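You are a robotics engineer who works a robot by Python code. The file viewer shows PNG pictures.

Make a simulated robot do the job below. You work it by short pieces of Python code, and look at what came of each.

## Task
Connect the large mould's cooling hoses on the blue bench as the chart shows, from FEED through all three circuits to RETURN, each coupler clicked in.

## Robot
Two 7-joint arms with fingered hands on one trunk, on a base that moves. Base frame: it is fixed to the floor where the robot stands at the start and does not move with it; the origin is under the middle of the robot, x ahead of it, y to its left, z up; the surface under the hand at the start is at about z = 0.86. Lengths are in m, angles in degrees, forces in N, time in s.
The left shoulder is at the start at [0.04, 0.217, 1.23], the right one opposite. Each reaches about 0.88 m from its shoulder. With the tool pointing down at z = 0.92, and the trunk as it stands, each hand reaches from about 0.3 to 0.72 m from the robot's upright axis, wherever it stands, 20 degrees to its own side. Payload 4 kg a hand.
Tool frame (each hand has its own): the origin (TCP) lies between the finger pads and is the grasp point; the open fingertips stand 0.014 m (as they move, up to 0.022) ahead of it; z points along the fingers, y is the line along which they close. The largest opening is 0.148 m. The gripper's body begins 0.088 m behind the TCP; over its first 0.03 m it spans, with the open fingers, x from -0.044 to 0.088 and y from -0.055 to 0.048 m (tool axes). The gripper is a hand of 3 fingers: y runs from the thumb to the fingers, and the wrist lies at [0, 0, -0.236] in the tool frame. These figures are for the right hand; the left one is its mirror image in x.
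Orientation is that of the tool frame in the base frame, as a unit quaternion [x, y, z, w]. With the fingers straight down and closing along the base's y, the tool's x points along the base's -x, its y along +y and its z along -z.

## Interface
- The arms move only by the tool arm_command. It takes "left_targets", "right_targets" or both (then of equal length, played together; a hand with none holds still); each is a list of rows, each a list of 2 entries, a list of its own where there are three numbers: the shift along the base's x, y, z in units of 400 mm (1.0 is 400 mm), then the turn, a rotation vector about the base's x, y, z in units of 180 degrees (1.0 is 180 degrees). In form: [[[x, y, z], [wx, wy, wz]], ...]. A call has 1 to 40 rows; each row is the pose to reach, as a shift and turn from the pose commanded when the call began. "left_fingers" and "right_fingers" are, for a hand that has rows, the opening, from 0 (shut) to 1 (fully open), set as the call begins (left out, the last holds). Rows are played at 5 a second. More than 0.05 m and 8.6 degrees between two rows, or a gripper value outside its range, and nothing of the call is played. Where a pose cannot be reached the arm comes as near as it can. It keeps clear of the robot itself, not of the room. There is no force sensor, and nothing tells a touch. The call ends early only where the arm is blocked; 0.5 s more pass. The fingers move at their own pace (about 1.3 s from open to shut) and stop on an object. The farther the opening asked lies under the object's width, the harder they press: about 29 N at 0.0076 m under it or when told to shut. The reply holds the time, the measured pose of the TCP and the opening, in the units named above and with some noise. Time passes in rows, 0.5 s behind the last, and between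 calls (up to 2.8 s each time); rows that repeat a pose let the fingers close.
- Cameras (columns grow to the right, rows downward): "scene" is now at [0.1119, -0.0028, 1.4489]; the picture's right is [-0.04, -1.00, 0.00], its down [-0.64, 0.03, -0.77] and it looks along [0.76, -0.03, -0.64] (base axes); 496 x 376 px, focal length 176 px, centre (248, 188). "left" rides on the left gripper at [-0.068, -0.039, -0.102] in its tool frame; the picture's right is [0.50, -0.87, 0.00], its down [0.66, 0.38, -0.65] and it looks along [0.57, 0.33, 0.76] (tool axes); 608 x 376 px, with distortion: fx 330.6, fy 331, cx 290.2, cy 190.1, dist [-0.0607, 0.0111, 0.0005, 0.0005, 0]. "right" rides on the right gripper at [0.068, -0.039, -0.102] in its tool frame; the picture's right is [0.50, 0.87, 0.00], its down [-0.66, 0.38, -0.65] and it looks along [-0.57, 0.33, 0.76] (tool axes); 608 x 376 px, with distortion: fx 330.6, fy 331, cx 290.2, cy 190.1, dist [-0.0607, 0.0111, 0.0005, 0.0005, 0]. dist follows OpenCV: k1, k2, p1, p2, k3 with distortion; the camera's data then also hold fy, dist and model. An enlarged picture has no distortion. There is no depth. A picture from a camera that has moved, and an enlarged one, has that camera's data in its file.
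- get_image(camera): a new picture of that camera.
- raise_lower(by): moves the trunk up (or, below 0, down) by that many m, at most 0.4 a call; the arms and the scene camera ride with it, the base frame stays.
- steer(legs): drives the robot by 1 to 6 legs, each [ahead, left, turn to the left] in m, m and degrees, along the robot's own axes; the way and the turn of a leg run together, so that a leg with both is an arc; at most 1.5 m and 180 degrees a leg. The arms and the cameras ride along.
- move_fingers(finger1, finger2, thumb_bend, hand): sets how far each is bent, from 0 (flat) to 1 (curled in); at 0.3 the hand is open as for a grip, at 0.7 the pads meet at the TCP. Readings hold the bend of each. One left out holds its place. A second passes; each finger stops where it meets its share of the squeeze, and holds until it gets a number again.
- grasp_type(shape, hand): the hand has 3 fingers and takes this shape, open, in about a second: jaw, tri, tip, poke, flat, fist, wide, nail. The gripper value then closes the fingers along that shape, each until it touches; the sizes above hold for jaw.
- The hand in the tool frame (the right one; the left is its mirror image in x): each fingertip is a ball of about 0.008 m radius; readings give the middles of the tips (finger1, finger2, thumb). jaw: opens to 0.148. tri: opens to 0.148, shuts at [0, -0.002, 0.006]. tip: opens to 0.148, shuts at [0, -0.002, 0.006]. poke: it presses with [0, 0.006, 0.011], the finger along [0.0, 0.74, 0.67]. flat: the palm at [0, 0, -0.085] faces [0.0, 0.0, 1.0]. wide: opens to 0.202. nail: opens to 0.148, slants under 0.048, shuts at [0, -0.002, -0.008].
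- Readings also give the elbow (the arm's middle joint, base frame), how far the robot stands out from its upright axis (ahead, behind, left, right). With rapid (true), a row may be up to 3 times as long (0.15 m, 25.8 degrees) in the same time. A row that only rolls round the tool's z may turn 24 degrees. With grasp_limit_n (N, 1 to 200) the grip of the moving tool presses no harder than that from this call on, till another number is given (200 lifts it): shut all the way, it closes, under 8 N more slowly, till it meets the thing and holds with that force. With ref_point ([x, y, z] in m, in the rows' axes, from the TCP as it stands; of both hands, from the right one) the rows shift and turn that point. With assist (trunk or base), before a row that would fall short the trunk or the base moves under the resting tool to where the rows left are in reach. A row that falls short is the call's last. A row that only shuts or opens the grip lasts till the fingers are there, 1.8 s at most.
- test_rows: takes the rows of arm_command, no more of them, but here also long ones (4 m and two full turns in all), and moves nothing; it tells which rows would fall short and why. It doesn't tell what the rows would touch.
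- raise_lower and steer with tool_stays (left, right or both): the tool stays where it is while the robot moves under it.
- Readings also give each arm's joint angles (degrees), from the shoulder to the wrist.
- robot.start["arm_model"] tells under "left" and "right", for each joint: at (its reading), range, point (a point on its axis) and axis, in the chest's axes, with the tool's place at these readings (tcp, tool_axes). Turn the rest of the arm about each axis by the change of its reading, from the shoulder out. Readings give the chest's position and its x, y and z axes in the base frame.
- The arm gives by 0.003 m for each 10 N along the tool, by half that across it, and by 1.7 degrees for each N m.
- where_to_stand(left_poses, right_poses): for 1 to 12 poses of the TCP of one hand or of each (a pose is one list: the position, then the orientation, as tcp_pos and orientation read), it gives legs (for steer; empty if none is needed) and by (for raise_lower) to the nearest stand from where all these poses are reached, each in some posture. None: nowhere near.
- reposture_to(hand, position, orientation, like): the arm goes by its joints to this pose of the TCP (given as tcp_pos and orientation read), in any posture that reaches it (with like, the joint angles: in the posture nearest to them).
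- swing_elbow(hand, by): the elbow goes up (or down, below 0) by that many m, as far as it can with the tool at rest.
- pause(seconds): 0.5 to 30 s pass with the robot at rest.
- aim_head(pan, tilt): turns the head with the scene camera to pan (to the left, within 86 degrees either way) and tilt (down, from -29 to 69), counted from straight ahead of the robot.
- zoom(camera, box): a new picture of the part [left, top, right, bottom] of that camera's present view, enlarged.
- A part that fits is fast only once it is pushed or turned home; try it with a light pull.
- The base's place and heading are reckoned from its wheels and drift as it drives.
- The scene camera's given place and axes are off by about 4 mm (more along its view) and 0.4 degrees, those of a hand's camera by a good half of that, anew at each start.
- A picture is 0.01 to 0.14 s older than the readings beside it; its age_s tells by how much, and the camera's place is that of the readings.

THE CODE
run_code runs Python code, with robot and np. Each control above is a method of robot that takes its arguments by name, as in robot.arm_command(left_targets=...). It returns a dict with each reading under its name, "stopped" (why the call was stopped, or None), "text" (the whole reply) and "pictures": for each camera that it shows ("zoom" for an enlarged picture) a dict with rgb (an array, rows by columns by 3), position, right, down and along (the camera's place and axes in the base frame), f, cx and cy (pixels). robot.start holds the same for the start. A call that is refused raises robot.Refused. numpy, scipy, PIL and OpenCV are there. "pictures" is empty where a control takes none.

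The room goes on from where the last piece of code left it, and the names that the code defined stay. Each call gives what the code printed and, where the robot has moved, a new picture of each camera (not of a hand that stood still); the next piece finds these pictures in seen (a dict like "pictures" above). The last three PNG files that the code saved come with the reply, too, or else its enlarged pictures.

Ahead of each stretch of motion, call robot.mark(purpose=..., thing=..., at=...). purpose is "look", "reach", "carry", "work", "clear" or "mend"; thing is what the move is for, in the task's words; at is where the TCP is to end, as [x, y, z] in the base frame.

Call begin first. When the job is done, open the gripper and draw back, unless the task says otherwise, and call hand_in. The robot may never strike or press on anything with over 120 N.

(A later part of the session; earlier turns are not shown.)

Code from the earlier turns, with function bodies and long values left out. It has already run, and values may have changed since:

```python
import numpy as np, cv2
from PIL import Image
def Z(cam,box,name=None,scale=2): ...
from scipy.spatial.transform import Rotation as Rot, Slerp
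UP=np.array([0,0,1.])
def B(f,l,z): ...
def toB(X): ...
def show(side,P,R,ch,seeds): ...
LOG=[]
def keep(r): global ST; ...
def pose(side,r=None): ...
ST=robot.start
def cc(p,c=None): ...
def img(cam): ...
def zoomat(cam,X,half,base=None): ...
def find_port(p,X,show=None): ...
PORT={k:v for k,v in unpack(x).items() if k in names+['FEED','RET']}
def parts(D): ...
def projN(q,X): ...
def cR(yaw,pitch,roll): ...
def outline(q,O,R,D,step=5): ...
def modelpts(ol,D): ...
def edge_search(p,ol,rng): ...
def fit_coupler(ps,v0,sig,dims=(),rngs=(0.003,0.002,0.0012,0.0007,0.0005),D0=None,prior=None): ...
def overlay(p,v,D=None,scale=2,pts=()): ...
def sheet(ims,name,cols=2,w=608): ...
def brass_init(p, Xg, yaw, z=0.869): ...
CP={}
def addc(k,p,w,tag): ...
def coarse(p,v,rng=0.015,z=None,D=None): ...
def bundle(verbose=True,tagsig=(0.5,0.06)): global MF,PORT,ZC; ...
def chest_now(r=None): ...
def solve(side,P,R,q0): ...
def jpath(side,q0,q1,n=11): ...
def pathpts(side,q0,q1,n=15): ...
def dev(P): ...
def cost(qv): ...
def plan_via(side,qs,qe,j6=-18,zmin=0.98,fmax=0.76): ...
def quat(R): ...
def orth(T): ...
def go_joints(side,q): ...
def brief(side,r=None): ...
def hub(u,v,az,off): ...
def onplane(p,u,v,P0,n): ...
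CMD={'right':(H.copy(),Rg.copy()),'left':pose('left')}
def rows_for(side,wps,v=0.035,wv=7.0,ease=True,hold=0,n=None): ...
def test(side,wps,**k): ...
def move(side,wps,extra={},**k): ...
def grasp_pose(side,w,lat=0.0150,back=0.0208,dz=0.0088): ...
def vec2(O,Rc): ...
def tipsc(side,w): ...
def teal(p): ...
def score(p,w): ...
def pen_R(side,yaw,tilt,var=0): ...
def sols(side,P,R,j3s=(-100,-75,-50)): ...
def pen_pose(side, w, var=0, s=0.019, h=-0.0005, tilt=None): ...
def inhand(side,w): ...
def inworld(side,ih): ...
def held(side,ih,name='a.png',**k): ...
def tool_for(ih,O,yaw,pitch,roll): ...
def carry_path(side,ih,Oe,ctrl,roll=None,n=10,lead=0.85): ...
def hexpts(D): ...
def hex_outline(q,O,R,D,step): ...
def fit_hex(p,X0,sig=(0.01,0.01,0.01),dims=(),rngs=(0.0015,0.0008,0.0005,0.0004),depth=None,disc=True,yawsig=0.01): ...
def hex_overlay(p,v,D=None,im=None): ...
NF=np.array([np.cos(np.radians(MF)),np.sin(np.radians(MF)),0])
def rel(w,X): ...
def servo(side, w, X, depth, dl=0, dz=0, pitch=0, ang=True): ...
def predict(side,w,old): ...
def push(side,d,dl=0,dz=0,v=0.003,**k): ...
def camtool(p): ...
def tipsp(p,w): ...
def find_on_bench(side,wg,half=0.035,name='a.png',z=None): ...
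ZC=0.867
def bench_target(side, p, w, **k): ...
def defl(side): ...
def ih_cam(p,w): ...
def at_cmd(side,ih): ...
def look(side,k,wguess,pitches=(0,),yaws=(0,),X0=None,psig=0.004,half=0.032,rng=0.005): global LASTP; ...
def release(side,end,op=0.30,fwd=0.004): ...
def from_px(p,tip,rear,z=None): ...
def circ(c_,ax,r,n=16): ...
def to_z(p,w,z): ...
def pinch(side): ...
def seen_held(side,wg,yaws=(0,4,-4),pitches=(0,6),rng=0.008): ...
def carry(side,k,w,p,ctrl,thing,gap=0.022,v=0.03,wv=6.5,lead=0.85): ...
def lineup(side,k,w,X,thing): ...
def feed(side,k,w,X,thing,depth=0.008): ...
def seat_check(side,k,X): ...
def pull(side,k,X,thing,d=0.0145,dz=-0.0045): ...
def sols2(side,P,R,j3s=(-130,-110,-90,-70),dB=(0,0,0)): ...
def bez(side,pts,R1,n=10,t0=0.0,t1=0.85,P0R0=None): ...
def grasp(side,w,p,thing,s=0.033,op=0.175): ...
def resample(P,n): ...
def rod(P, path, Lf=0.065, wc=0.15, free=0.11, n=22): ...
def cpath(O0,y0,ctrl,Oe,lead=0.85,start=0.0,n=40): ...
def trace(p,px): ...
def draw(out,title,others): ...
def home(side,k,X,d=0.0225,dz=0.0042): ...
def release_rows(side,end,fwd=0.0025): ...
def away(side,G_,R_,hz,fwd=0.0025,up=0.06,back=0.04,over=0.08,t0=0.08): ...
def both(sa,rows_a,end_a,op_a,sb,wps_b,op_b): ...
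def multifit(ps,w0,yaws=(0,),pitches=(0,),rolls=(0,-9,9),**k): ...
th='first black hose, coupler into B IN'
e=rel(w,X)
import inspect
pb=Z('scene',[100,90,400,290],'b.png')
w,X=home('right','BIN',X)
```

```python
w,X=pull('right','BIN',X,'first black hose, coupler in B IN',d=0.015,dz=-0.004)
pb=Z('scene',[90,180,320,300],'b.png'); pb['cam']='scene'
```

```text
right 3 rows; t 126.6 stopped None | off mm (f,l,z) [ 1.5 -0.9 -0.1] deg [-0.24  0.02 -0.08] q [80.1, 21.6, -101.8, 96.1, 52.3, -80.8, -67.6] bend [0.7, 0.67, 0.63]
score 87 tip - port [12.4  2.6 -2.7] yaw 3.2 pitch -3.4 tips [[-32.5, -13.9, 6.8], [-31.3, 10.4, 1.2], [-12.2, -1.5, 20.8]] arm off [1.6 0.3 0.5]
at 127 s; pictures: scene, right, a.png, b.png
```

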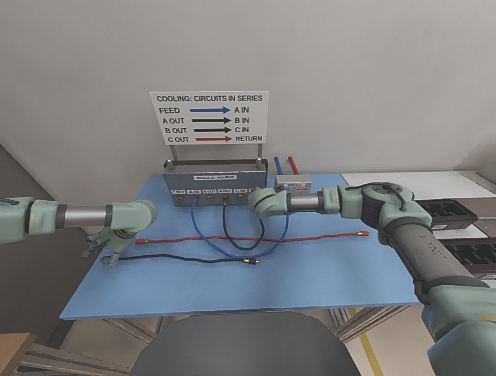

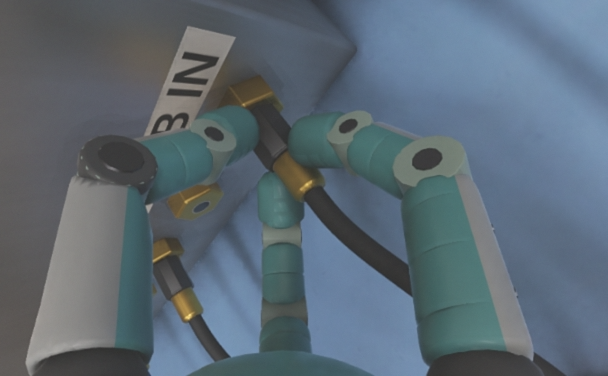

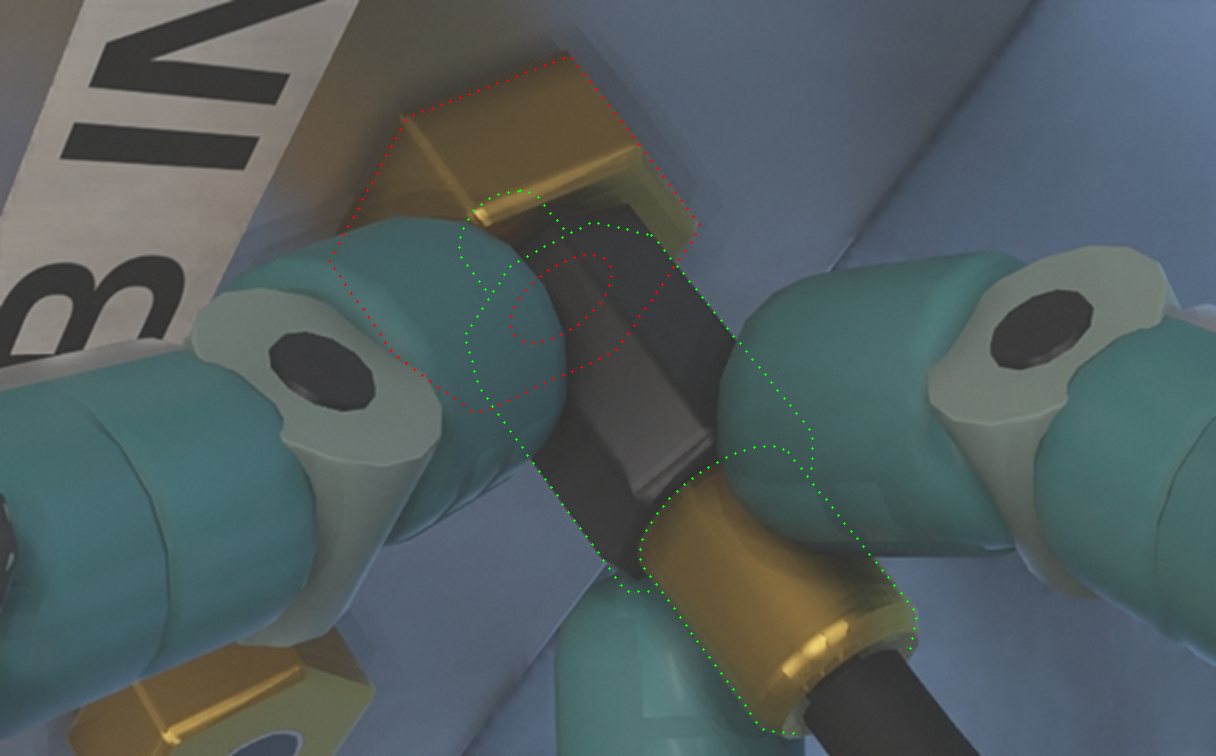

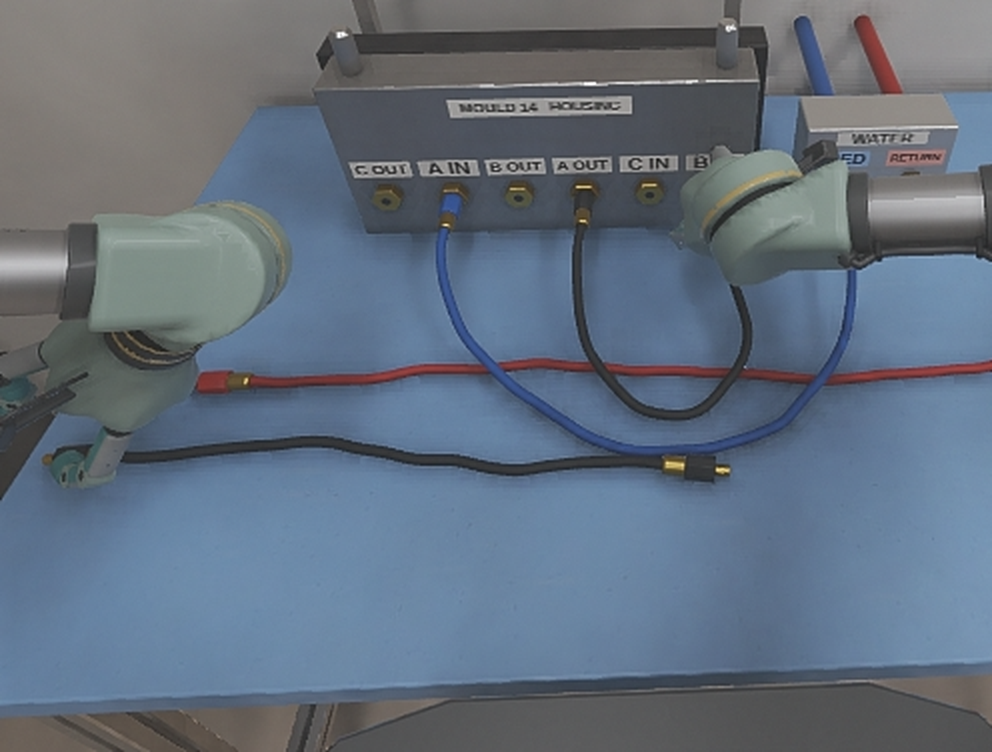

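```python
K2=trace(pb,[(125,457),(200,450),(280,443),(320,441),(350,447),(400,458),(450,460),(520,469),(570,466),(620,463),(663,464),(731,470)])
w2=CP['k2L']; O0=toB(w2[:3])[:2]; y0=w2[3]-MF; print(O0,y0,K2)
K2f=np.vstack([O0-0.042*np.array([np.cos(np.radians(y0)),np.sin(np.radians(y0))]),K2])
BLU=trace(pb,[(470,345),(500,380),(550,418),(600,443),(650,451),(720,446),(780,425),(820,380)])
K1=trace(pb,[(585,350),(610,395),(660,414),(710,403),(740,360)])
RED=trace(pb,[(250,381),(380,378),(420,371),(490,369),(540,363),(620,371),(740,373),(830,380),(900,373),(990,367)])
print('len',np.linalg.norm(np.diff(K2f,axis=0),axis=1).sum()); print(BLU,K1,RED)
Oe=toB(PORT['BOUT']-NF*0.034)[:2]
ims=[]
for ctrl,lead,start in [([(0.53,0.51),(0.68,0.338)],0.85,0),([(0.55,0.35),(0.62,0.33)],0.85,0.0),([(0.55,0.35),(0.62,0.33)],0.9,0.3),([(0.56,0.30),(0.58,0.30)],0.9,0.3),([(0.55,0.40),(0.52,0.30),(0.66,0.338)],0.9,0.35),([(0.58,0.25),(0.55,0.20),(0.66,0.338)],0.9,0.35)]:
    out=rod(K2f,cpath(O0,y0,[np.array(c) for c in ctrl],Oe,lead,start),Lf=0.14)
    e=out[-1]; d=e[-1]-e[-3]; print(ctrl,lead,start,'tip',e[-1].round(3),'yaw',np.degrees(np.arctan2(d[1],d[0])).round(0),'min f',min(o[:,0].min() for o in out).round(3))
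    ims.append(draw(out,str(ctrl)+str((lead,start)),[(BLU,(0,0,255)),(K1,(80,80,80)),(RED,(255,0,0))]))
Image.fromarray(np.vstack([np.hstack(ims[i:i+2]) for i in (0,2,4)])).save('c.png')
```

```text
[0.5867 0.6776] 91.36595133471572 [[0.5879 0.629 ]
 [0.5918 0.5714]
 [0.5956 0.5089]
 [0.5962 0.4769]
 [0.59   0.4508]
 [0.579  0.4078]
 [0.5758 0.3674]
 [0.5662 0.3103]
 [0.5673 0.2707]
 [0.5684 0.2309]
 [0.5663 0.1965]
 [0.5593 0.1426]]
len 0.49686740160444876
[[0.6865 0.3707]
 [0.6486 0.338 ]
 [0.6102 0.2907]
 [0.5861 0.2477]
 [0.5777 0.2069]
 [0.5799 0.1498]
 [0.5968 0.0983]
 [0.6385 0.0573]] [[0.6773 0.2654]
 [0.6302 0.2411]
 [0.6105 0.1982]
 [0.6194 0.1553]
 [0.6616 0.1255]] [[ 0.6554  0.5564]
 [ 0.6544  0.4436]
 [ 0.6603  0.4101]
 [ 0.6602  0.3485]
 [ 0.6648  0.3048]
 [ 0.6539  0.233 ]
 [ 0.6481  0.1268]
 [ 0.6381  0.0485]
 [ 0.643  -0.0148]
 [ 0.6462 -0.0968]]
[(0.53, 0.51), (0.68, 0.338)] 0.85 0 tip [ 0.57  -0.043] yaw -72.0 min f 0.495
[(0.55, 0.35), (0.62, 0.33)] 0.85 0.0 tip [ 0.55  -0.082] yaw -94.0 min f 0.501
[(0.55, 0.35), (0.62, 0.33)] 0.9 0.3 tip [ 0.503 -0.078] yaw -113.0 min f 0.481
[(0.56, 0.3), (0.58, 0.3)] 0.9 0.3 tip [ 0.506 -0.079] yaw -112.0 min f 0.48
[(0.55, 0.4), (0.52, 0.3), (0.66, 0.338)] 0.9 0.35 tip [ 0.51  -0.082] yaw -114.0 min f 0.491
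[(0.58, 0.25), (0.55, 0.2), (0.66, 0.338)] 0.9 0.35 tip [ 0.505 -0.077] yaw -111.0 min f 0.472
at 127 s; pictures: c.png
```

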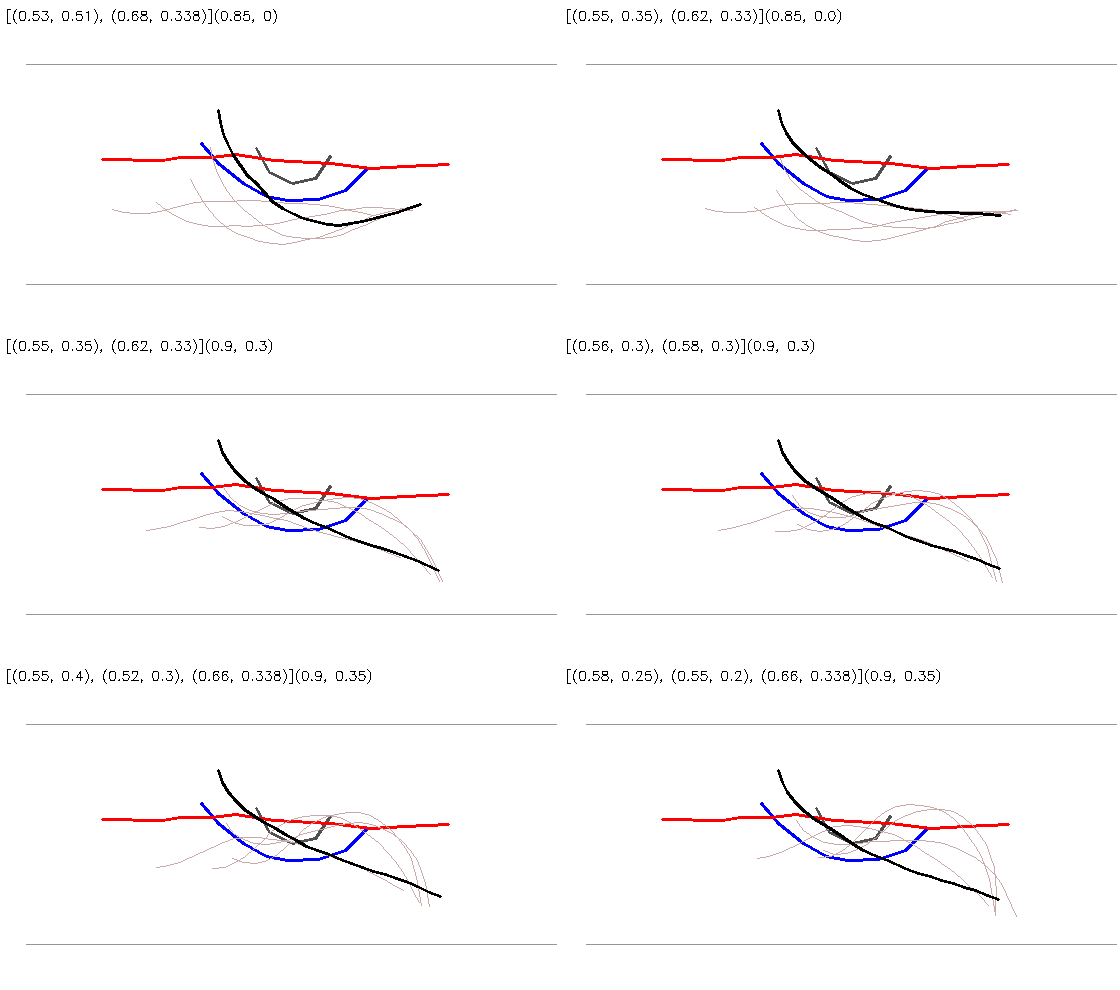

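```python
wp=np.r_[B(0.565,-0.032,ZC),MF-76,0,0]
Gp,Rp_=pen_pose('right',wp,s=0.033,h=-0.0008)
wl=away('right',Gp,Rp_,0.11,over=0.03)
rows=release_rows('right',wl); print(len(rows)); print(robot.test_rows(right_targets=rows)['text'][:600])
print(sols2('right',Gp,Rp_))
w2,p2=find_on_bench('left',CP['k2L'])
print(toB(w2[:3]),w2[3]-MF, tipsp(p2,w2))
Image.fromarray(img('left')['rgb']).save('l.png')
```

```text
18
every row is in reach
right fingertips at the last pose, as now bent (base frame): [[0.53, -0.136, 0.986], [0.555, -0.137, 0.983], [0.541, -0.156, 1.0]]
[[91, 9, -130, 110, 118, -122, 43], [77, 18, -110, 110, 138, -164, 68]]
fit 200 [ 0.7276  0.5207  0.8667 77.8772  0.792   0.6567] 161 0.44 0.98
[0.5835 0.6782 0.8667] 91.6104942709325 [[-36.3, 23.5, 37.1], [-35.7, -25.9, 37.4], [-5.2, -0.4, 67.8]]
at 127 s; pictures: scene, a.png, l.png
```

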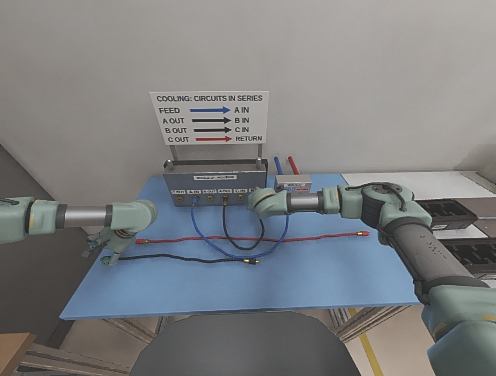

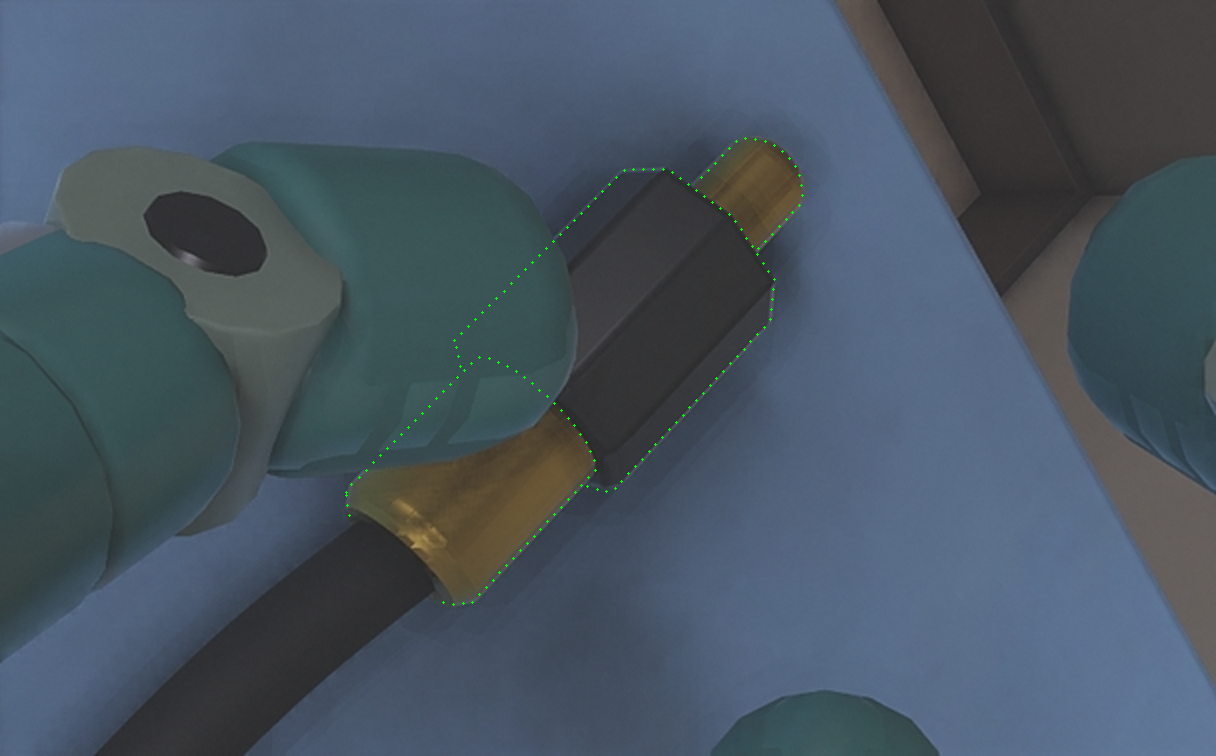

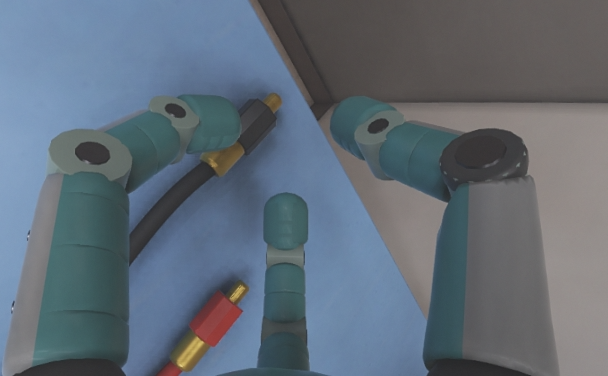

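```python
wl_test=wl+[(Gp,Rp_)]
rows=release_rows('right',wl_test); print(robot.test_rows(right_targets=rows)['text'][:400])
robot.mark(purpose='clear',thing='first black hose, coupler in B IN',at=wl[-1][0].tolist())
r=release('right',wl,op=0.28,fwd=0.0025)
pb=Z('scene',[150,170,320,280],'b.png'); pb['cam']='scene'
w,p=grasp('left',w2,p2,'second black hose, coupler for B OUT')
```

```text
every row is in reach
right fingertips at the last pose, as now bent (base frame): [[0.53, -0.136, 0.876], [0.555, -0.137, 0.873], [0.541, -0.156, 0.89]]
t 131.6 stopped None tcp [0.5431, -0.1378, 0.9879] B [ 0.5603 -0.0053  0.9879] q [108.6, 10.0, -127.9, 119.2, 130.6, -120.6, 40.0] w 0.0411 bend [0.59, 0.59, 0.59] tips [[0.0246, 0.0136, 0.0071], [-0.0259, 0.0136, 0.0057], [-0.0001, -0.0277, 0.0061]] chest [0.1875, 0.1585, 1.2276]
left 6 rows; t 133.2 stopped None | off mm (f,l,z) [ 0.1 -1.5  1.2] deg [-0.18  0.1   0.18] q [86.7, 48.1, -120.9, 104.3, 101.8, -124.6, 19.8] bend [0.63, 0.63, 0.62]
fit 208 [ 0.7291  0.5191  0.8683 77.698   0.6898  1.4981] 162 0.25 0.98
[[-31.5, 17.8, 0.6], [-31.2, -17.5, 1.7], [-9.5, 0.9, 23.9]]
pinch 134.8 [0.0048 0.0036] 0.026000000000000002 [0.64, 0.72, 0.63]
159.5 [ 0.7244  0.524   0.8682 73.4964  0.2763 -2.5025] 123 0.07 0.98 sd [0.0003 0.0003 0.0004 0.2886 0.414  2.4457]
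tips [[-31.9, 12.8, 2.6], [-31.5, -13.6, 9.6], [-12.8, -5.2, 21.6]]
at 135 s; pictures: scene, right, left, b.png, a.png
```

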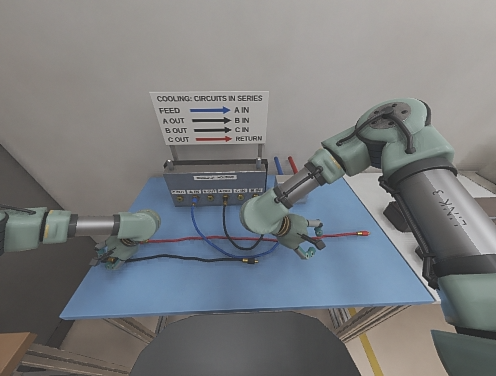

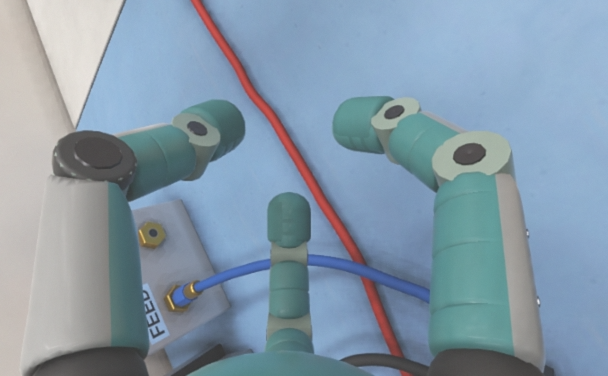

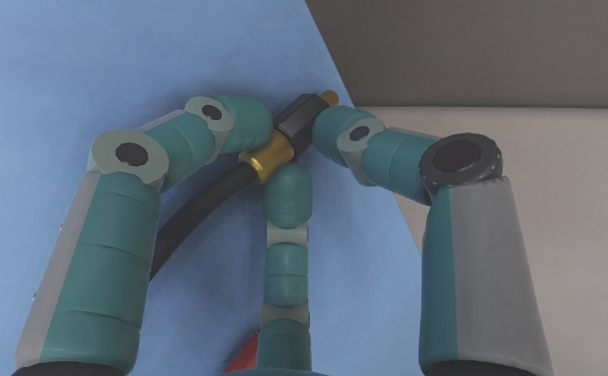

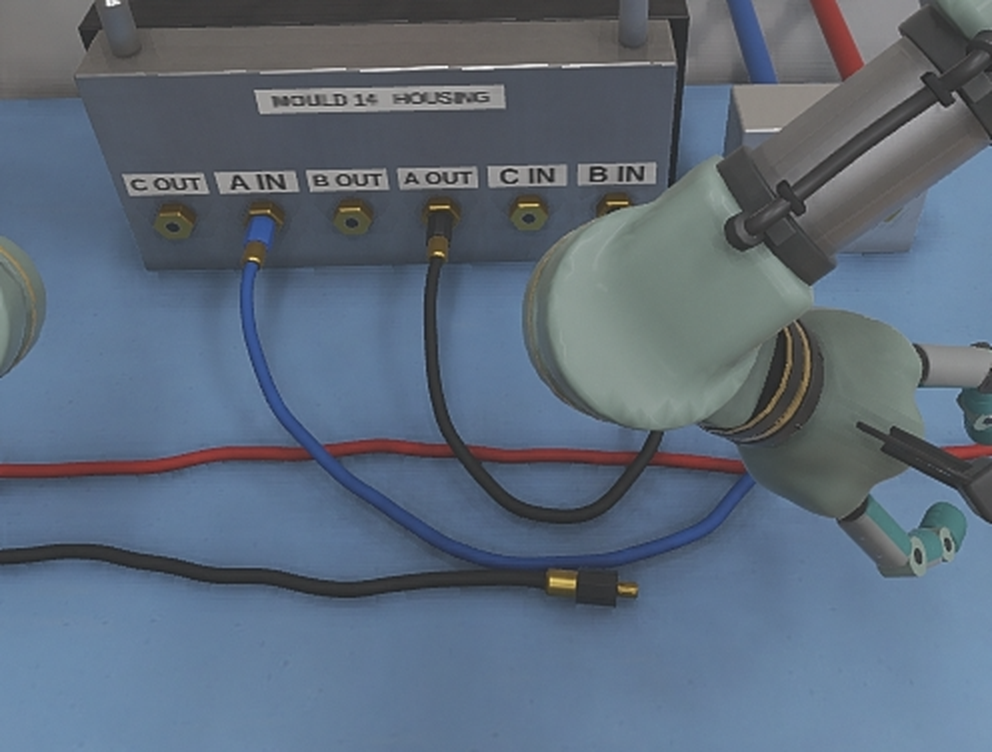

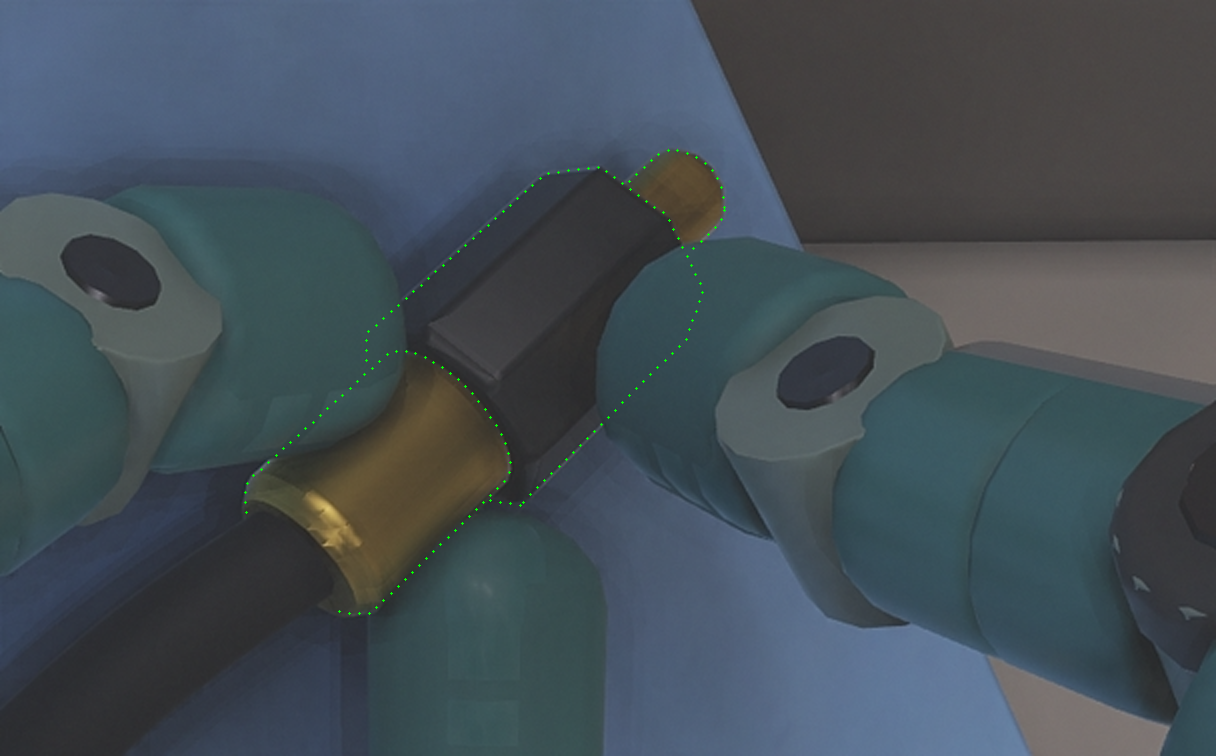

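```python
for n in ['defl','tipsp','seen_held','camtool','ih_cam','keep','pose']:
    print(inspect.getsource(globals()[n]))
print(ST['left_fingertips'],ST['left_bend'],ST['left_gripper_width'])
print(p['rd']['left_fingertips'],p['rd']['left_bend'])
print(ST['text'])
P_,R_=pose('left'); print((P_+np.array(ST['left_fingertips'])@R_.T)[:,2])
```

```text
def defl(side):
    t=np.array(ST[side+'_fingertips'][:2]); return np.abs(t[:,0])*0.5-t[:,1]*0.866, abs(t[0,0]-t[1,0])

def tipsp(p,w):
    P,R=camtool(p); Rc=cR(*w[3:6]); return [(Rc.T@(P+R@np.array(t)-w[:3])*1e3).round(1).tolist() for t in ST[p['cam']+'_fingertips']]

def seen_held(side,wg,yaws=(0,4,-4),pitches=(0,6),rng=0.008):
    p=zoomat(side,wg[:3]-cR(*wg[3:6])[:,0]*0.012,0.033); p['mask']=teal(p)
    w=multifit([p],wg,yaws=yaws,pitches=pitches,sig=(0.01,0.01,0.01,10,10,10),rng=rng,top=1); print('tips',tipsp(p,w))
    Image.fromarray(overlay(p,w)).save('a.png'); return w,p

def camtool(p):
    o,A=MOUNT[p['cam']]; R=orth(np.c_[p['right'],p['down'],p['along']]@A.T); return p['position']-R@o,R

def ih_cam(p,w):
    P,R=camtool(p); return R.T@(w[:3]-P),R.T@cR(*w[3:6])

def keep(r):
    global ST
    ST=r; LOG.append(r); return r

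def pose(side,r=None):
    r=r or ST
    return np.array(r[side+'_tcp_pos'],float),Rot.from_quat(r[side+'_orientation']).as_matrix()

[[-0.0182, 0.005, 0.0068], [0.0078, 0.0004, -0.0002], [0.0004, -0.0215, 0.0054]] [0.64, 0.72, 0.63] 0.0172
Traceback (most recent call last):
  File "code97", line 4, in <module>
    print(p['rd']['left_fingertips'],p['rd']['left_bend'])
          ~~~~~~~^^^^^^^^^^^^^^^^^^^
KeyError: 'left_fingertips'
at 135 s; pictures: none, as the robot has not moved
```

```python
P_,R_=camtool(p); print((P_+np.array(ST['left_fingertips'])@R_.T)[:,2], toB(P_), toB(CMD['left'][0]))
z1=Z('left',[170,130,410,376],'c.png',scale=2)
z2=Z('scene',[80,225,170,285],'b.png')
for r_ in LOG[-40:]:
    if 'left_bend' in r_: print(r_['time_s'],r_['left_bend'],r_['left_fingertips'][:2],'|',r_['right_bend'],r_['right_fingertips'][:2])
```

```text
[0.8701 0.8782 0.89  ] [0.5835 0.6486 0.8784] [0.5837 0.6499 0.879 ]
58.1 [0.3, 0.3, 0.3] [[-0.0708, 0.0412, 0.0063], [0.0705, 0.0404, 0.0055]] | [0.68, 0.68, 0.63] [[0.0133, 0.0023, 0.0046], [-0.0123, 0.0031, 0.0047]]
59.1 [0.3, 0.3, 0.3] [[-0.0708, 0.0412, 0.0063], [0.0705, 0.0404, 0.0055]] | [0.68, 0.68, 0.63] [[0.0123, 0.0039, 0.0051], [-0.013, 0.0055, 0.0049]]
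60.0 [0.3, 0.3, 0.3] [[-0.0708, 0.0412, 0.0063], [0.0705, 0.0404, 0.0055]] | [0.68, 0.67, 0.63] [[0.0116, 0.0062, 0.0039], [-0.0133, 0.0058, 0.0053]]
60.7 [0.3, 0.3, 0.3] [[-0.0708, 0.0412, 0.0063], [0.0705, 0.0404, 0.0055]] | [0.68, 0.67, 0.63] [[0.0114, 0.008, 0.0038], [-0.0131, 0.0062, 0.0044]]
61.6 [0.3, 0.3, 0.3] [[-0.0708, 0.0412, 0.0063], [0.0705, 0.0404, 0.0055]] | [0.67, 0.67, 0.63] [[0.0109, 0.0093, 0.0035], [-0.0131, 0.0062, 0.0044]]
62.7 [0.3, 0.3, 0.3] [[-0.0708, 0.0412, 0.0063], [0.0705, 0.0404, 0.0055]] | [0.68, 0.68, 0.62] [[0.0113, 0.0039, 0.0034], [-0.0123, 0.0032, 0.0046]]
65.4 [0.3, 0.3, 0.3] [[-0.0708, 0.0412, 0.0063], [0.0705, 0.0404, 0.0055]] | [0.58, 0.58, 0.57] [[0.0263, 0.0147, 0.006], [-0.027, 0.0149, 0.0063]]
69.8 [0.3, 0.3, 0.3] [[-0.0708, 0.0412, 0.0063], [0.0705, 0.0404, 0.0055]] | [0.58, 0.58, 0.57] [[0.0263, 0.0147, 0.006], [-0.027, 0.0149, 0.0063]]
74.2 [0.3, 0.3, 0.3] [[-0.0708, 0.0412, 0.0063], [0.0705, 0.0404, 0.0055]] | [0.58, 0.58, 0.57] [[0.0263, 0.0147, 0.006], [-0.027, 0.0149, 0.0063]]
75.8 [0.55, 0.55, 0.49] [[-0.0298, 0.0181, 0.0063], [0.0308, 0.0177, 0.006]] | [0.58, 0.58, 0.57] [[0.0263, 0.0147, 0.006], [-0.027, 0.0149, 0.0063]]
77.5 [0.63, 0.63, 0.62] [[-0.0192, 0.0111, 0.005], [0.0191, 0.011, 0.0057]] | [0.58, 0.58, 0.57] [[0.0263, 0.0147, 0.006], [-0.027, 0.0149, 0.0063]]
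78.3 [0.67, 0.67, 0.62] [[-0.0127, 0.0063, 0.006], [0.0143, 0.0063, 0.006]] | [0.58, 0.58, 0.57] [[0.0263, 0.0147, 0.006], [-0.027, 0.0149, 0.0063]]
79.2 [0.69, 0.69, 0.62] [[-0.0132, 0.0022, 0.0044], [0.0129, 0.0016, 0.0042]] | [0.58, 0.58, 0.57] [[0.0263, 0.0147, 0.006], [-0.027, 0.0149, 0.0063]]
84.2 [0.69, 0.69, 0.62] [[-0.0132, 0.0022, 0.0044], [0.0126, 0.0007, 0.0039]] | [0.58, 0.58, 0.57] [[0.0263, 0.0147, 0.006], [-0.027, 0.0149, 0.0063]]
85.3 [0.69, 0.69, 0.62] [[-0.0132, 0.0022, 0.0044], [0.0126, 0.0007, 0.0039]] | [0.58, 0.58, 0.57] [[0.0263, 0.0147, 0.006], [-0.027, 0.0149, 0.0063]]
86.3 [0.69, 0.69, 0.62] [[-0.0118, 0.0032, 0.0046], [0.0126, 0.0015, 0.0035]] | [0.58, 0.58, 0.57] [[0.0263, 0.0147, 0.006], [-0.027, 0.0149, 0.0063]]
87.7 [0.67, 0.67, 0.62] [[-0.0115, 0.0077, 0.0053], [0.0129, 0.007, 0.0047]] | [0.58, 0.58, 0.57] [[0.0263, 0.0147, 0.006], [-0.027, 0.0149, 0.0063]]
88.5 [0.67, 0.67, 0.62] [[-0.012, 0.0086, 0.0051], [0.0137, 0.008, 0.0052]] | [0.58, 0.58, 0.57] [[0.0263, 0.0147, 0.006], [-0.027, 0.0149, 0.0063]]
89.8 [0.69, 0.69, 0.62] [[-0.0117, 0.0026, 0.0041], [0.0127, 0.0026, 0.0042]] | [0.58, 0.58, 0.57] [[0.0263, 0.0147, 0.006], [-0.027, 0.0149, 0.0063]]
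94.6 [0.59, 0.59, 0.58] [[-0.0242, 0.0144, 0.0059], [0.0249, 0.0149, 0.0056]] | [0.58, 0.58, 0.57] [[0.0263, 0.0147, 0.006], [-0.027, 0.0149, 0.0063]]
96.2 [0.64, 0.64, 0.63] [[-0.0164, 0.0088, 0.0058], [0.0174, 0.0094, 0.0057]] | [0.58, 0.58, 0.57] [[0.0263, 0.0147, 0.006], [-0.027, 0.0149, 0.0063]]
97.3 [0.68, 0.67, 0.63] [[-0.0127, 0.0045, 0.0038], [0.0125, 0.0049, 0.0046]] | [0.58, 0.58, 0.57] [[0.0263, 0.0147, 0.006], [-0.027, 0.0149, 0.0063]]
98.1 [0.69, 0.69, 0.62] [[-0.0131, 0.0013, 0.0041], [0.0128, 0.0019, 0.0041]] | [0.58, 0.58, 0.57] [[0.0263, 0.0147, 0.006], [-0.027, 0.0149, 0.0063]]
103.1 [0.69, 0.69, 0.62] [[-0.0118, 0.0009, 0.0043], [0.0128, 0.0016, 0.0041]] | [0.58, 0.58, 0.57] [[0.0263, 0.0147, 0.006], [-0.027, 0.0149, 0.0063]]
104.3 [0.69, 0.69, 0.62] [[-0.0118, 0.0009, 0.0043], [0.0128, 0.0016, 0.0041]] | [0.58, 0.58, 0.57] [[0.0263, 0.0147, 0.006], [-0.027, 0.0149, 0.0063]]
105.3 [0.69, 0.68, 0.63] [[-0.0118, 0.002, 0.0036], [0.0125, 0.0021, 0.0054]] | [0.58, 0.58, 0.57] [[0.0263, 0.0147, 0.006], [-0.027, 0.0149, 0.0063]]
107.0 [0.68, 0.67, 0.63] [[-0.0121, 0.006, 0.0039], [0.0134, 0.007, 0.005]] | [0.58, 0.58, 0.57] [[0.0263, 0.0147, 0.006], [-0.027, 0.0149, 0.0063]]
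108.0 [0.7, 0.68, 0.63] [[-0.011, 0.0017, 0.0024], [0.0143, 0.0024, 0.0052]] | [0.58, 0.58, 0.57] [[0.0263, 0.0147, 0.006], [-0.027, 0.0149, 0.0063]]
113.4 [0.59, 0.59, 0.59] [[-0.0246, 0.0146, 0.0057], [0.0248, 0.0141, 0.0065]] | [0.6, 0.6, 0.6] [[0.0228, 0.013, 0.006], [-0.0222, 0.0125, 0.0062]]
114.8 [0.59, 0.59, 0.59] [[-0.0246, 0.0146, 0.0057], [0.0248, 0.0141, 0.0065]] | [0.64, 0.64, 0.63] [[0.0174, 0.0104, 0.0054], [-0.0173, 0.01, 0.0063]]
115.8 [0.59, 0.59, 0.59] [[-0.0246, 0.0146, 0.0057], [0.0248, 0.0141, 0.0065]] | [0.68, 0.67, 0.63] [[0.0126, 0.0044, 0.0035], [-0.0134, 0.0058, 0.0053]]
116.7 [0.59, 0.59, 0.59] [[-0.0246, 0.0146, 0.0057], [0.0248, 0.0141, 0.0065]] | [0.7, 0.68, 0.63] [[0.0111, 0.0006, 0.0031], [-0.0127, 0.0037, 0.0048]]
120.5 [0.59, 0.59, 0.59] [[-0.0246, 0.0146, 0.0057], [0.0248, 0.0141, 0.0065]] | [0.7, 0.68, 0.63] [[0.0122, 0.0021, 0.0021], [-0.0127, 0.0037, 0.0048]]
121.7 [0.59, 0.59, 0.59] [[-0.0246, 0.0146, 0.0057], [0.0248, 0.0141, 0.0065]] | [0.7, 0.68, 0.63] [[0.0122, 0.0021, 0.0021], [-0.0127, 0.0037, 0.0048]]
122.8 [0.59, 0.59, 0.59] [[-0.0246, 0.0146, 0.0057], [0.0248, 0.0141, 0.0065]] | [0.7, 0.68, 0.63] [[0.0122, 0.0021, 0.0021], [-0.0127, 0.0037, 0.0048]]
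124.6 [0.59, 0.59, 0.59] [[-0.0246, 0.0146, 0.0057], [0.0248, 0.0141, 0.0065]] | [0.69, 0.66, 0.63] [[0.0107, 0.0058, 0.0014], [-0.0125, 0.0082, 0.0046]]
126.6 [0.59, 0.59, 0.59] [[-0.0246, 0.0146, 0.0057], [0.0248, 0.0141, 0.0065]] | [0.7, 0.67, 0.63] [[0.0109, 0.0025, 0.0022], [-0.0139, 0.004, 0.0051]]
131.6 [0.59, 0.59, 0.59] [[-0.0246, 0.0146, 0.0057], [0.0248, 0.0141, 0.0065]] | [0.59, 0.59, 0.59] [[0.0246, 0.0136, 0.0071], [-0.0259, 0.0136, 0.0057]]
133.2 [0.63, 0.63, 0.62] [[-0.0172, 0.0101, 0.006], [0.0181, 0.0099, 0.006]] | [0.59, 0.59, 0.59] [[0.0246, 0.0136, 0.0071], [-0.0259, 0.0136, 0.0057]]
134.8 [0.64, 0.72, 0.63] [[-0.0182, 0.005, 0.0068], [0.0078, 0.0004, -0.0002]] | [0.59, 0.59, 0.59] [[0.0246, 0.0136, 0.0071], [-0.0259, 0.0136, 0.0057]]
at 135 s; pictures: c.png, b.png
```

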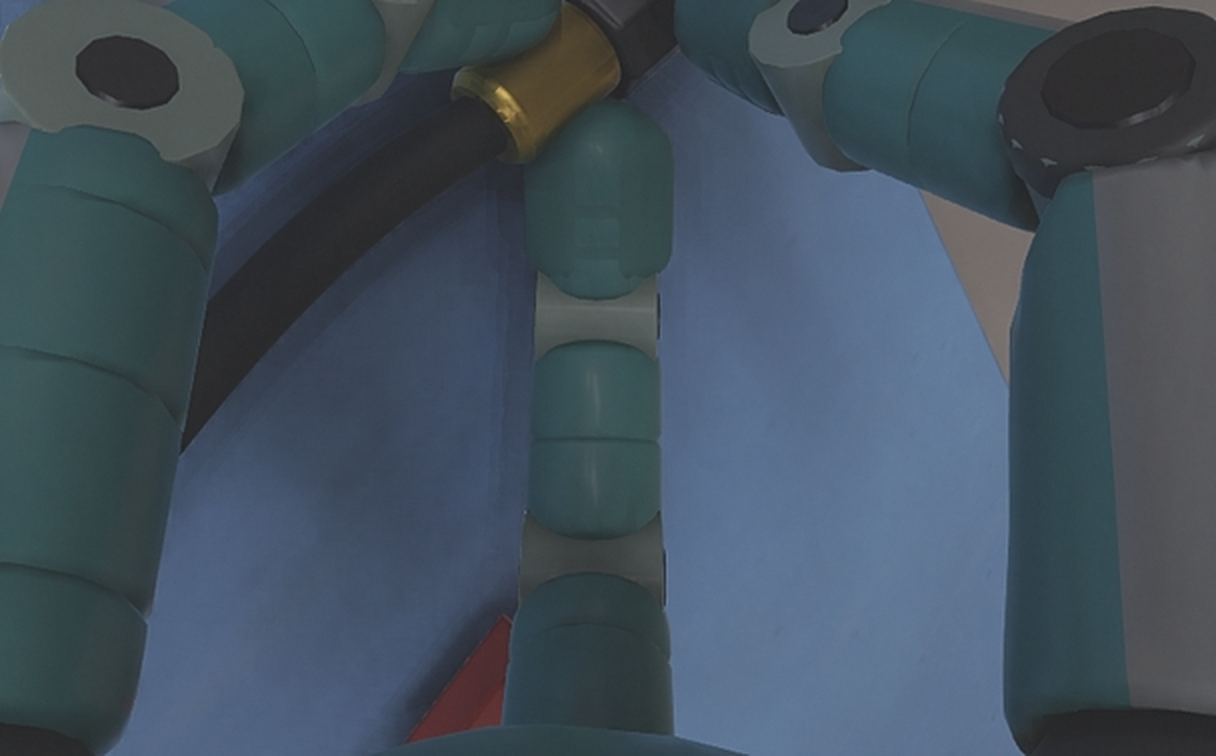

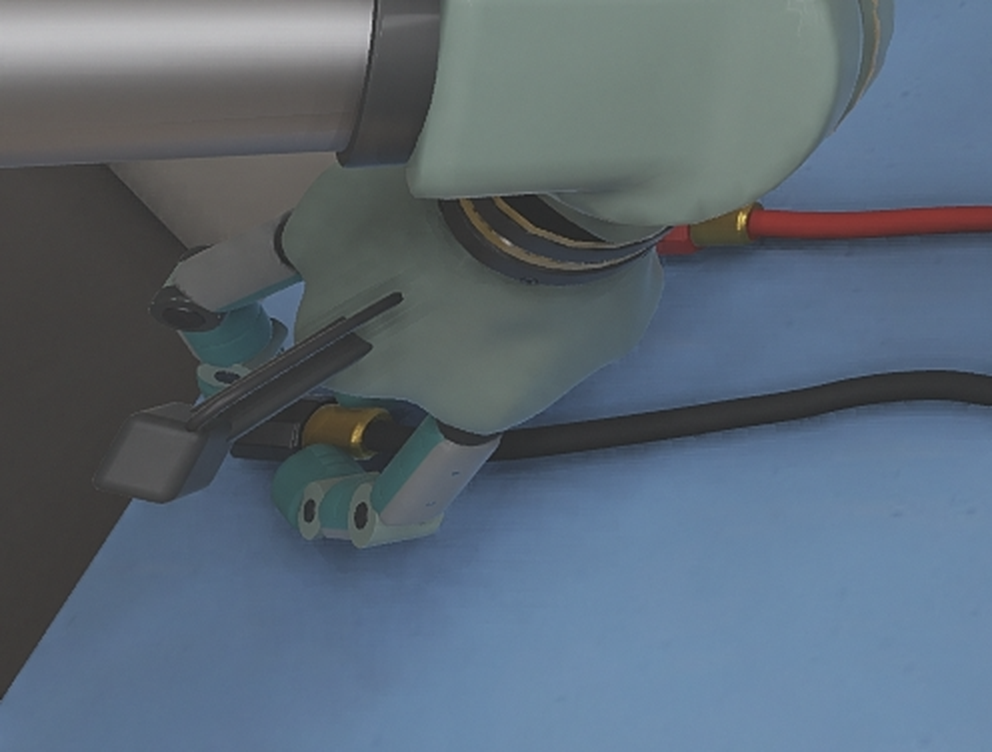

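```python
wz=to_z(p,w,ZC+0.001)
G,Rp=bench_target('left',p,wz,s=0.033,h=0.0002)
print(toB(G-CMD['left'][0])*1e3, np.degrees(Rot.from_matrix(Rp@CMD['left'][1].T).as_rotvec()))
robot.mark(purpose='mend',thing='second black hose, coupler for B OUT: centre the pinch',at=G.tolist())
r=move('left',[(G,Rp)],v=0.003,ease=False,extra={'left_fingers':0.175})
w,p=find_on_bench('left',w); print(tipsp(p,w), ST['left_fingertips'])
```

```text
[-5.1804  2.7445  1.    ] [-0.      0.     -4.3808]
left 2 rows; t 136.1 stopped None | off mm (f,l,z) [ 0.3 -1.  -1. ] deg [0.06 0.16 0.21] q [86.4, 50.1, -121.1, 108.1, 98.0, -124.6, 18.0] bend [0.64, 0.71, 0.63]
fit 174 [ 0.7205  0.5259  0.8688 75.1992  0.9401  0.8859] 135 0.19 0.98
[[-28.2, 14.2, 6.2], [-32.4, -14.2, 9.3], [-12.0, -4.1, 23.4]] [[-0.0187, 0.0038, 0.0059], [0.0098, 0.0042, 0.0015], [-0.0007, -0.02, 0.0057]]
at 136 s; pictures: scene, left, a.png
```

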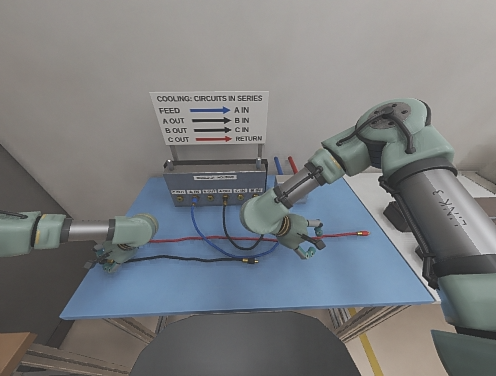

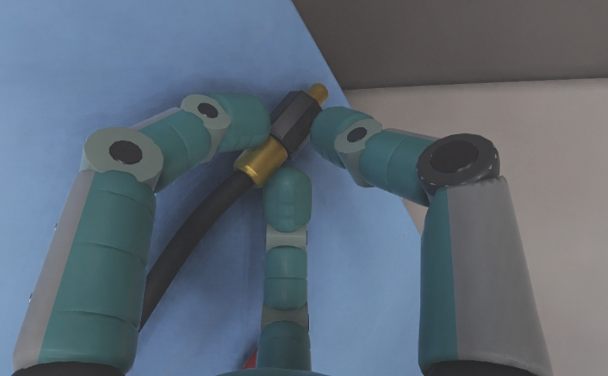

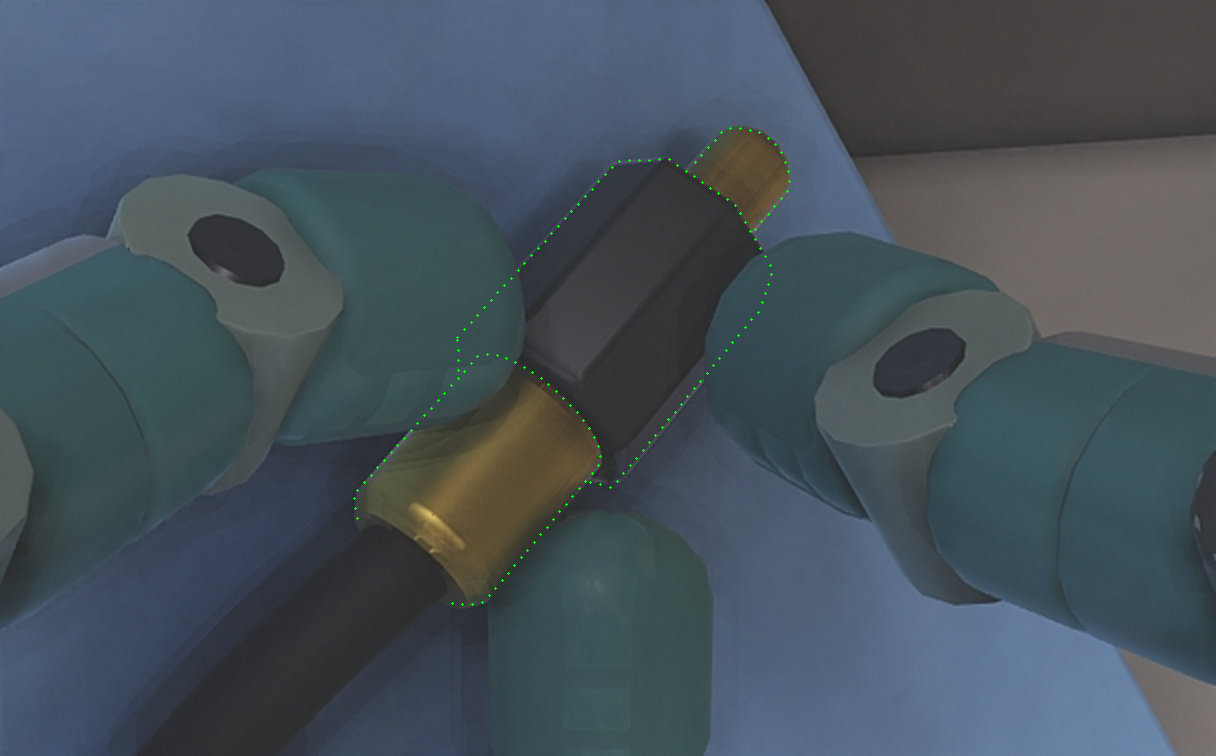

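```python
r=keep(robot.move_fingers(finger1=0.615,finger2=0.625,hand='left'))
print(ST['left_bend'],ST['left_fingertips'],defl('left'))
w,p=find_on_bench('left',w); print(tipsp(p,w))
```

```text
[0.61, 0.62, 0.63] [[-0.0216, 0.012, 0.0062], [0.0201, 0.0114, 0.0061], [-0.0003, -0.0214, 0.007]] (array([0.0004, 0.0002]), np.float64(0.0417))
fit 247 [ 0.719   0.526   0.8681 75.3287  0.2447  5.121 ] 191 0.36 0.99
[[-34.0, 16.6, -0.4], [-35.0, -24.9, 3.6], [-10.8, -3.3, 24.7]]
at 138 s; pictures: scene, a.png
```

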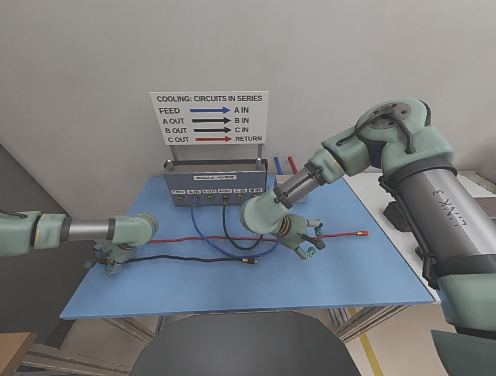

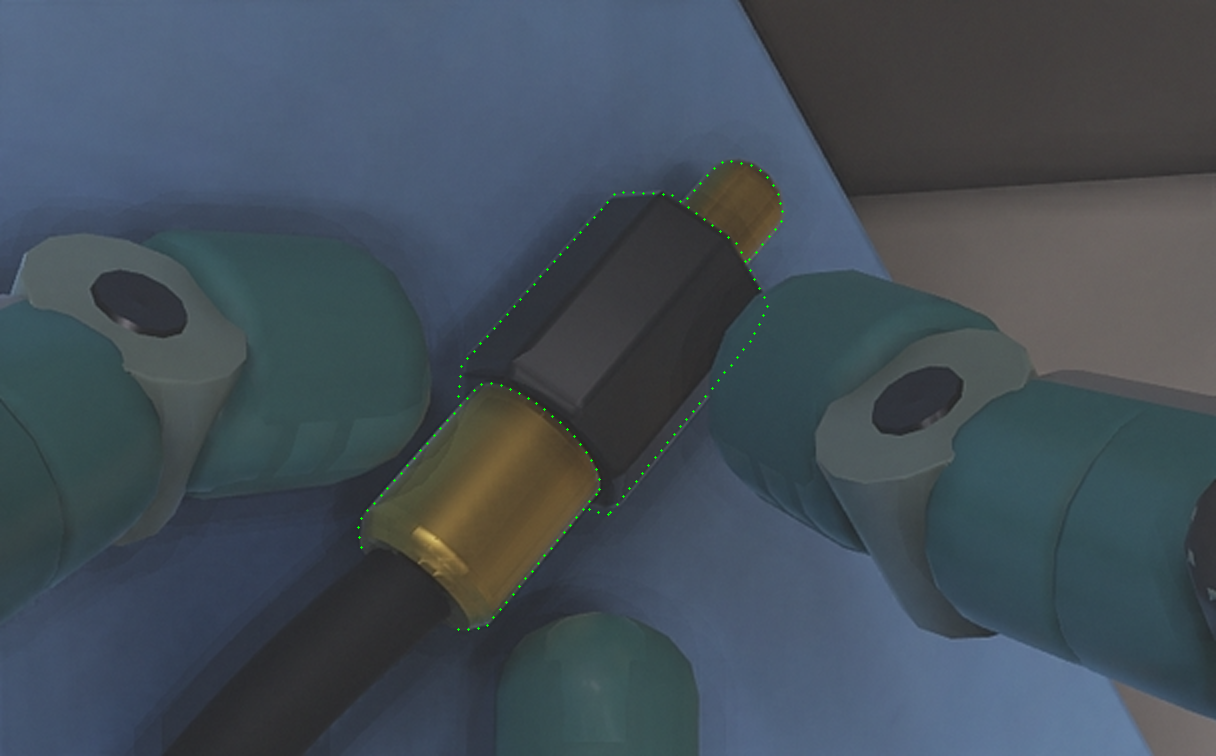

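```python
wz=to_z(p,w,ZC+0.001)
G,Rp=bench_target('left',p,wz,s=0.033,h=0.0002)
print(toB(G-CMD['left'][0])*1e3, np.degrees(Rot.from_matrix(Rp@CMD['left'][1].T).as_rotvec()))
robot.mark(purpose='reach',thing='second black hose, coupler for B OUT',at=G.tolist())
r=move('left',[(G,Rp)],v=0.003,ease=False)
w,p=find_on_bench('left',w); tp=tipsp(p,w); print(tp, ST['left_fingertips'])
if abs(tp[0][1]+tp[1][1])<4.5 and (tp[0][2]+tp[1][2])/2<2.8:
    pinch('left')
    wg=w.copy(); wg[:3]+=cR(*w[3:6])[:,0]*0.005+UP*0.003
    w,p=seen_held('left',wg); print(ST['left_fingertips'])
```

```text
[-5.0841  1.259   0.    ] [0.     0.     1.8323]
left 2 rows; t 138.7 stopped None | off mm (f,l,z) [ 0.9 -2.3  2.9] deg [-0.29  0.2  -0.11] q [86.8, 50.3, -121.4, 108.3, 99.3, -124.8, 19.5] bend [0.6, 0.62, 0.63]
fit 219 [ 0.7205  0.5275  0.8678 75.5768  0.7307  1.8109] 175 0.02 0.94
[[-35.4, 23.2, 1.0], [-33.7, -17.8, 2.6], [-9.5, 1.4, 24.1]] [[-0.0226, 0.0129, 0.0045], [0.0184, 0.0112, 0.0055], [-0.0003, -0.0214, 0.007]]
at 139 s; pictures: scene, left, a.png
```

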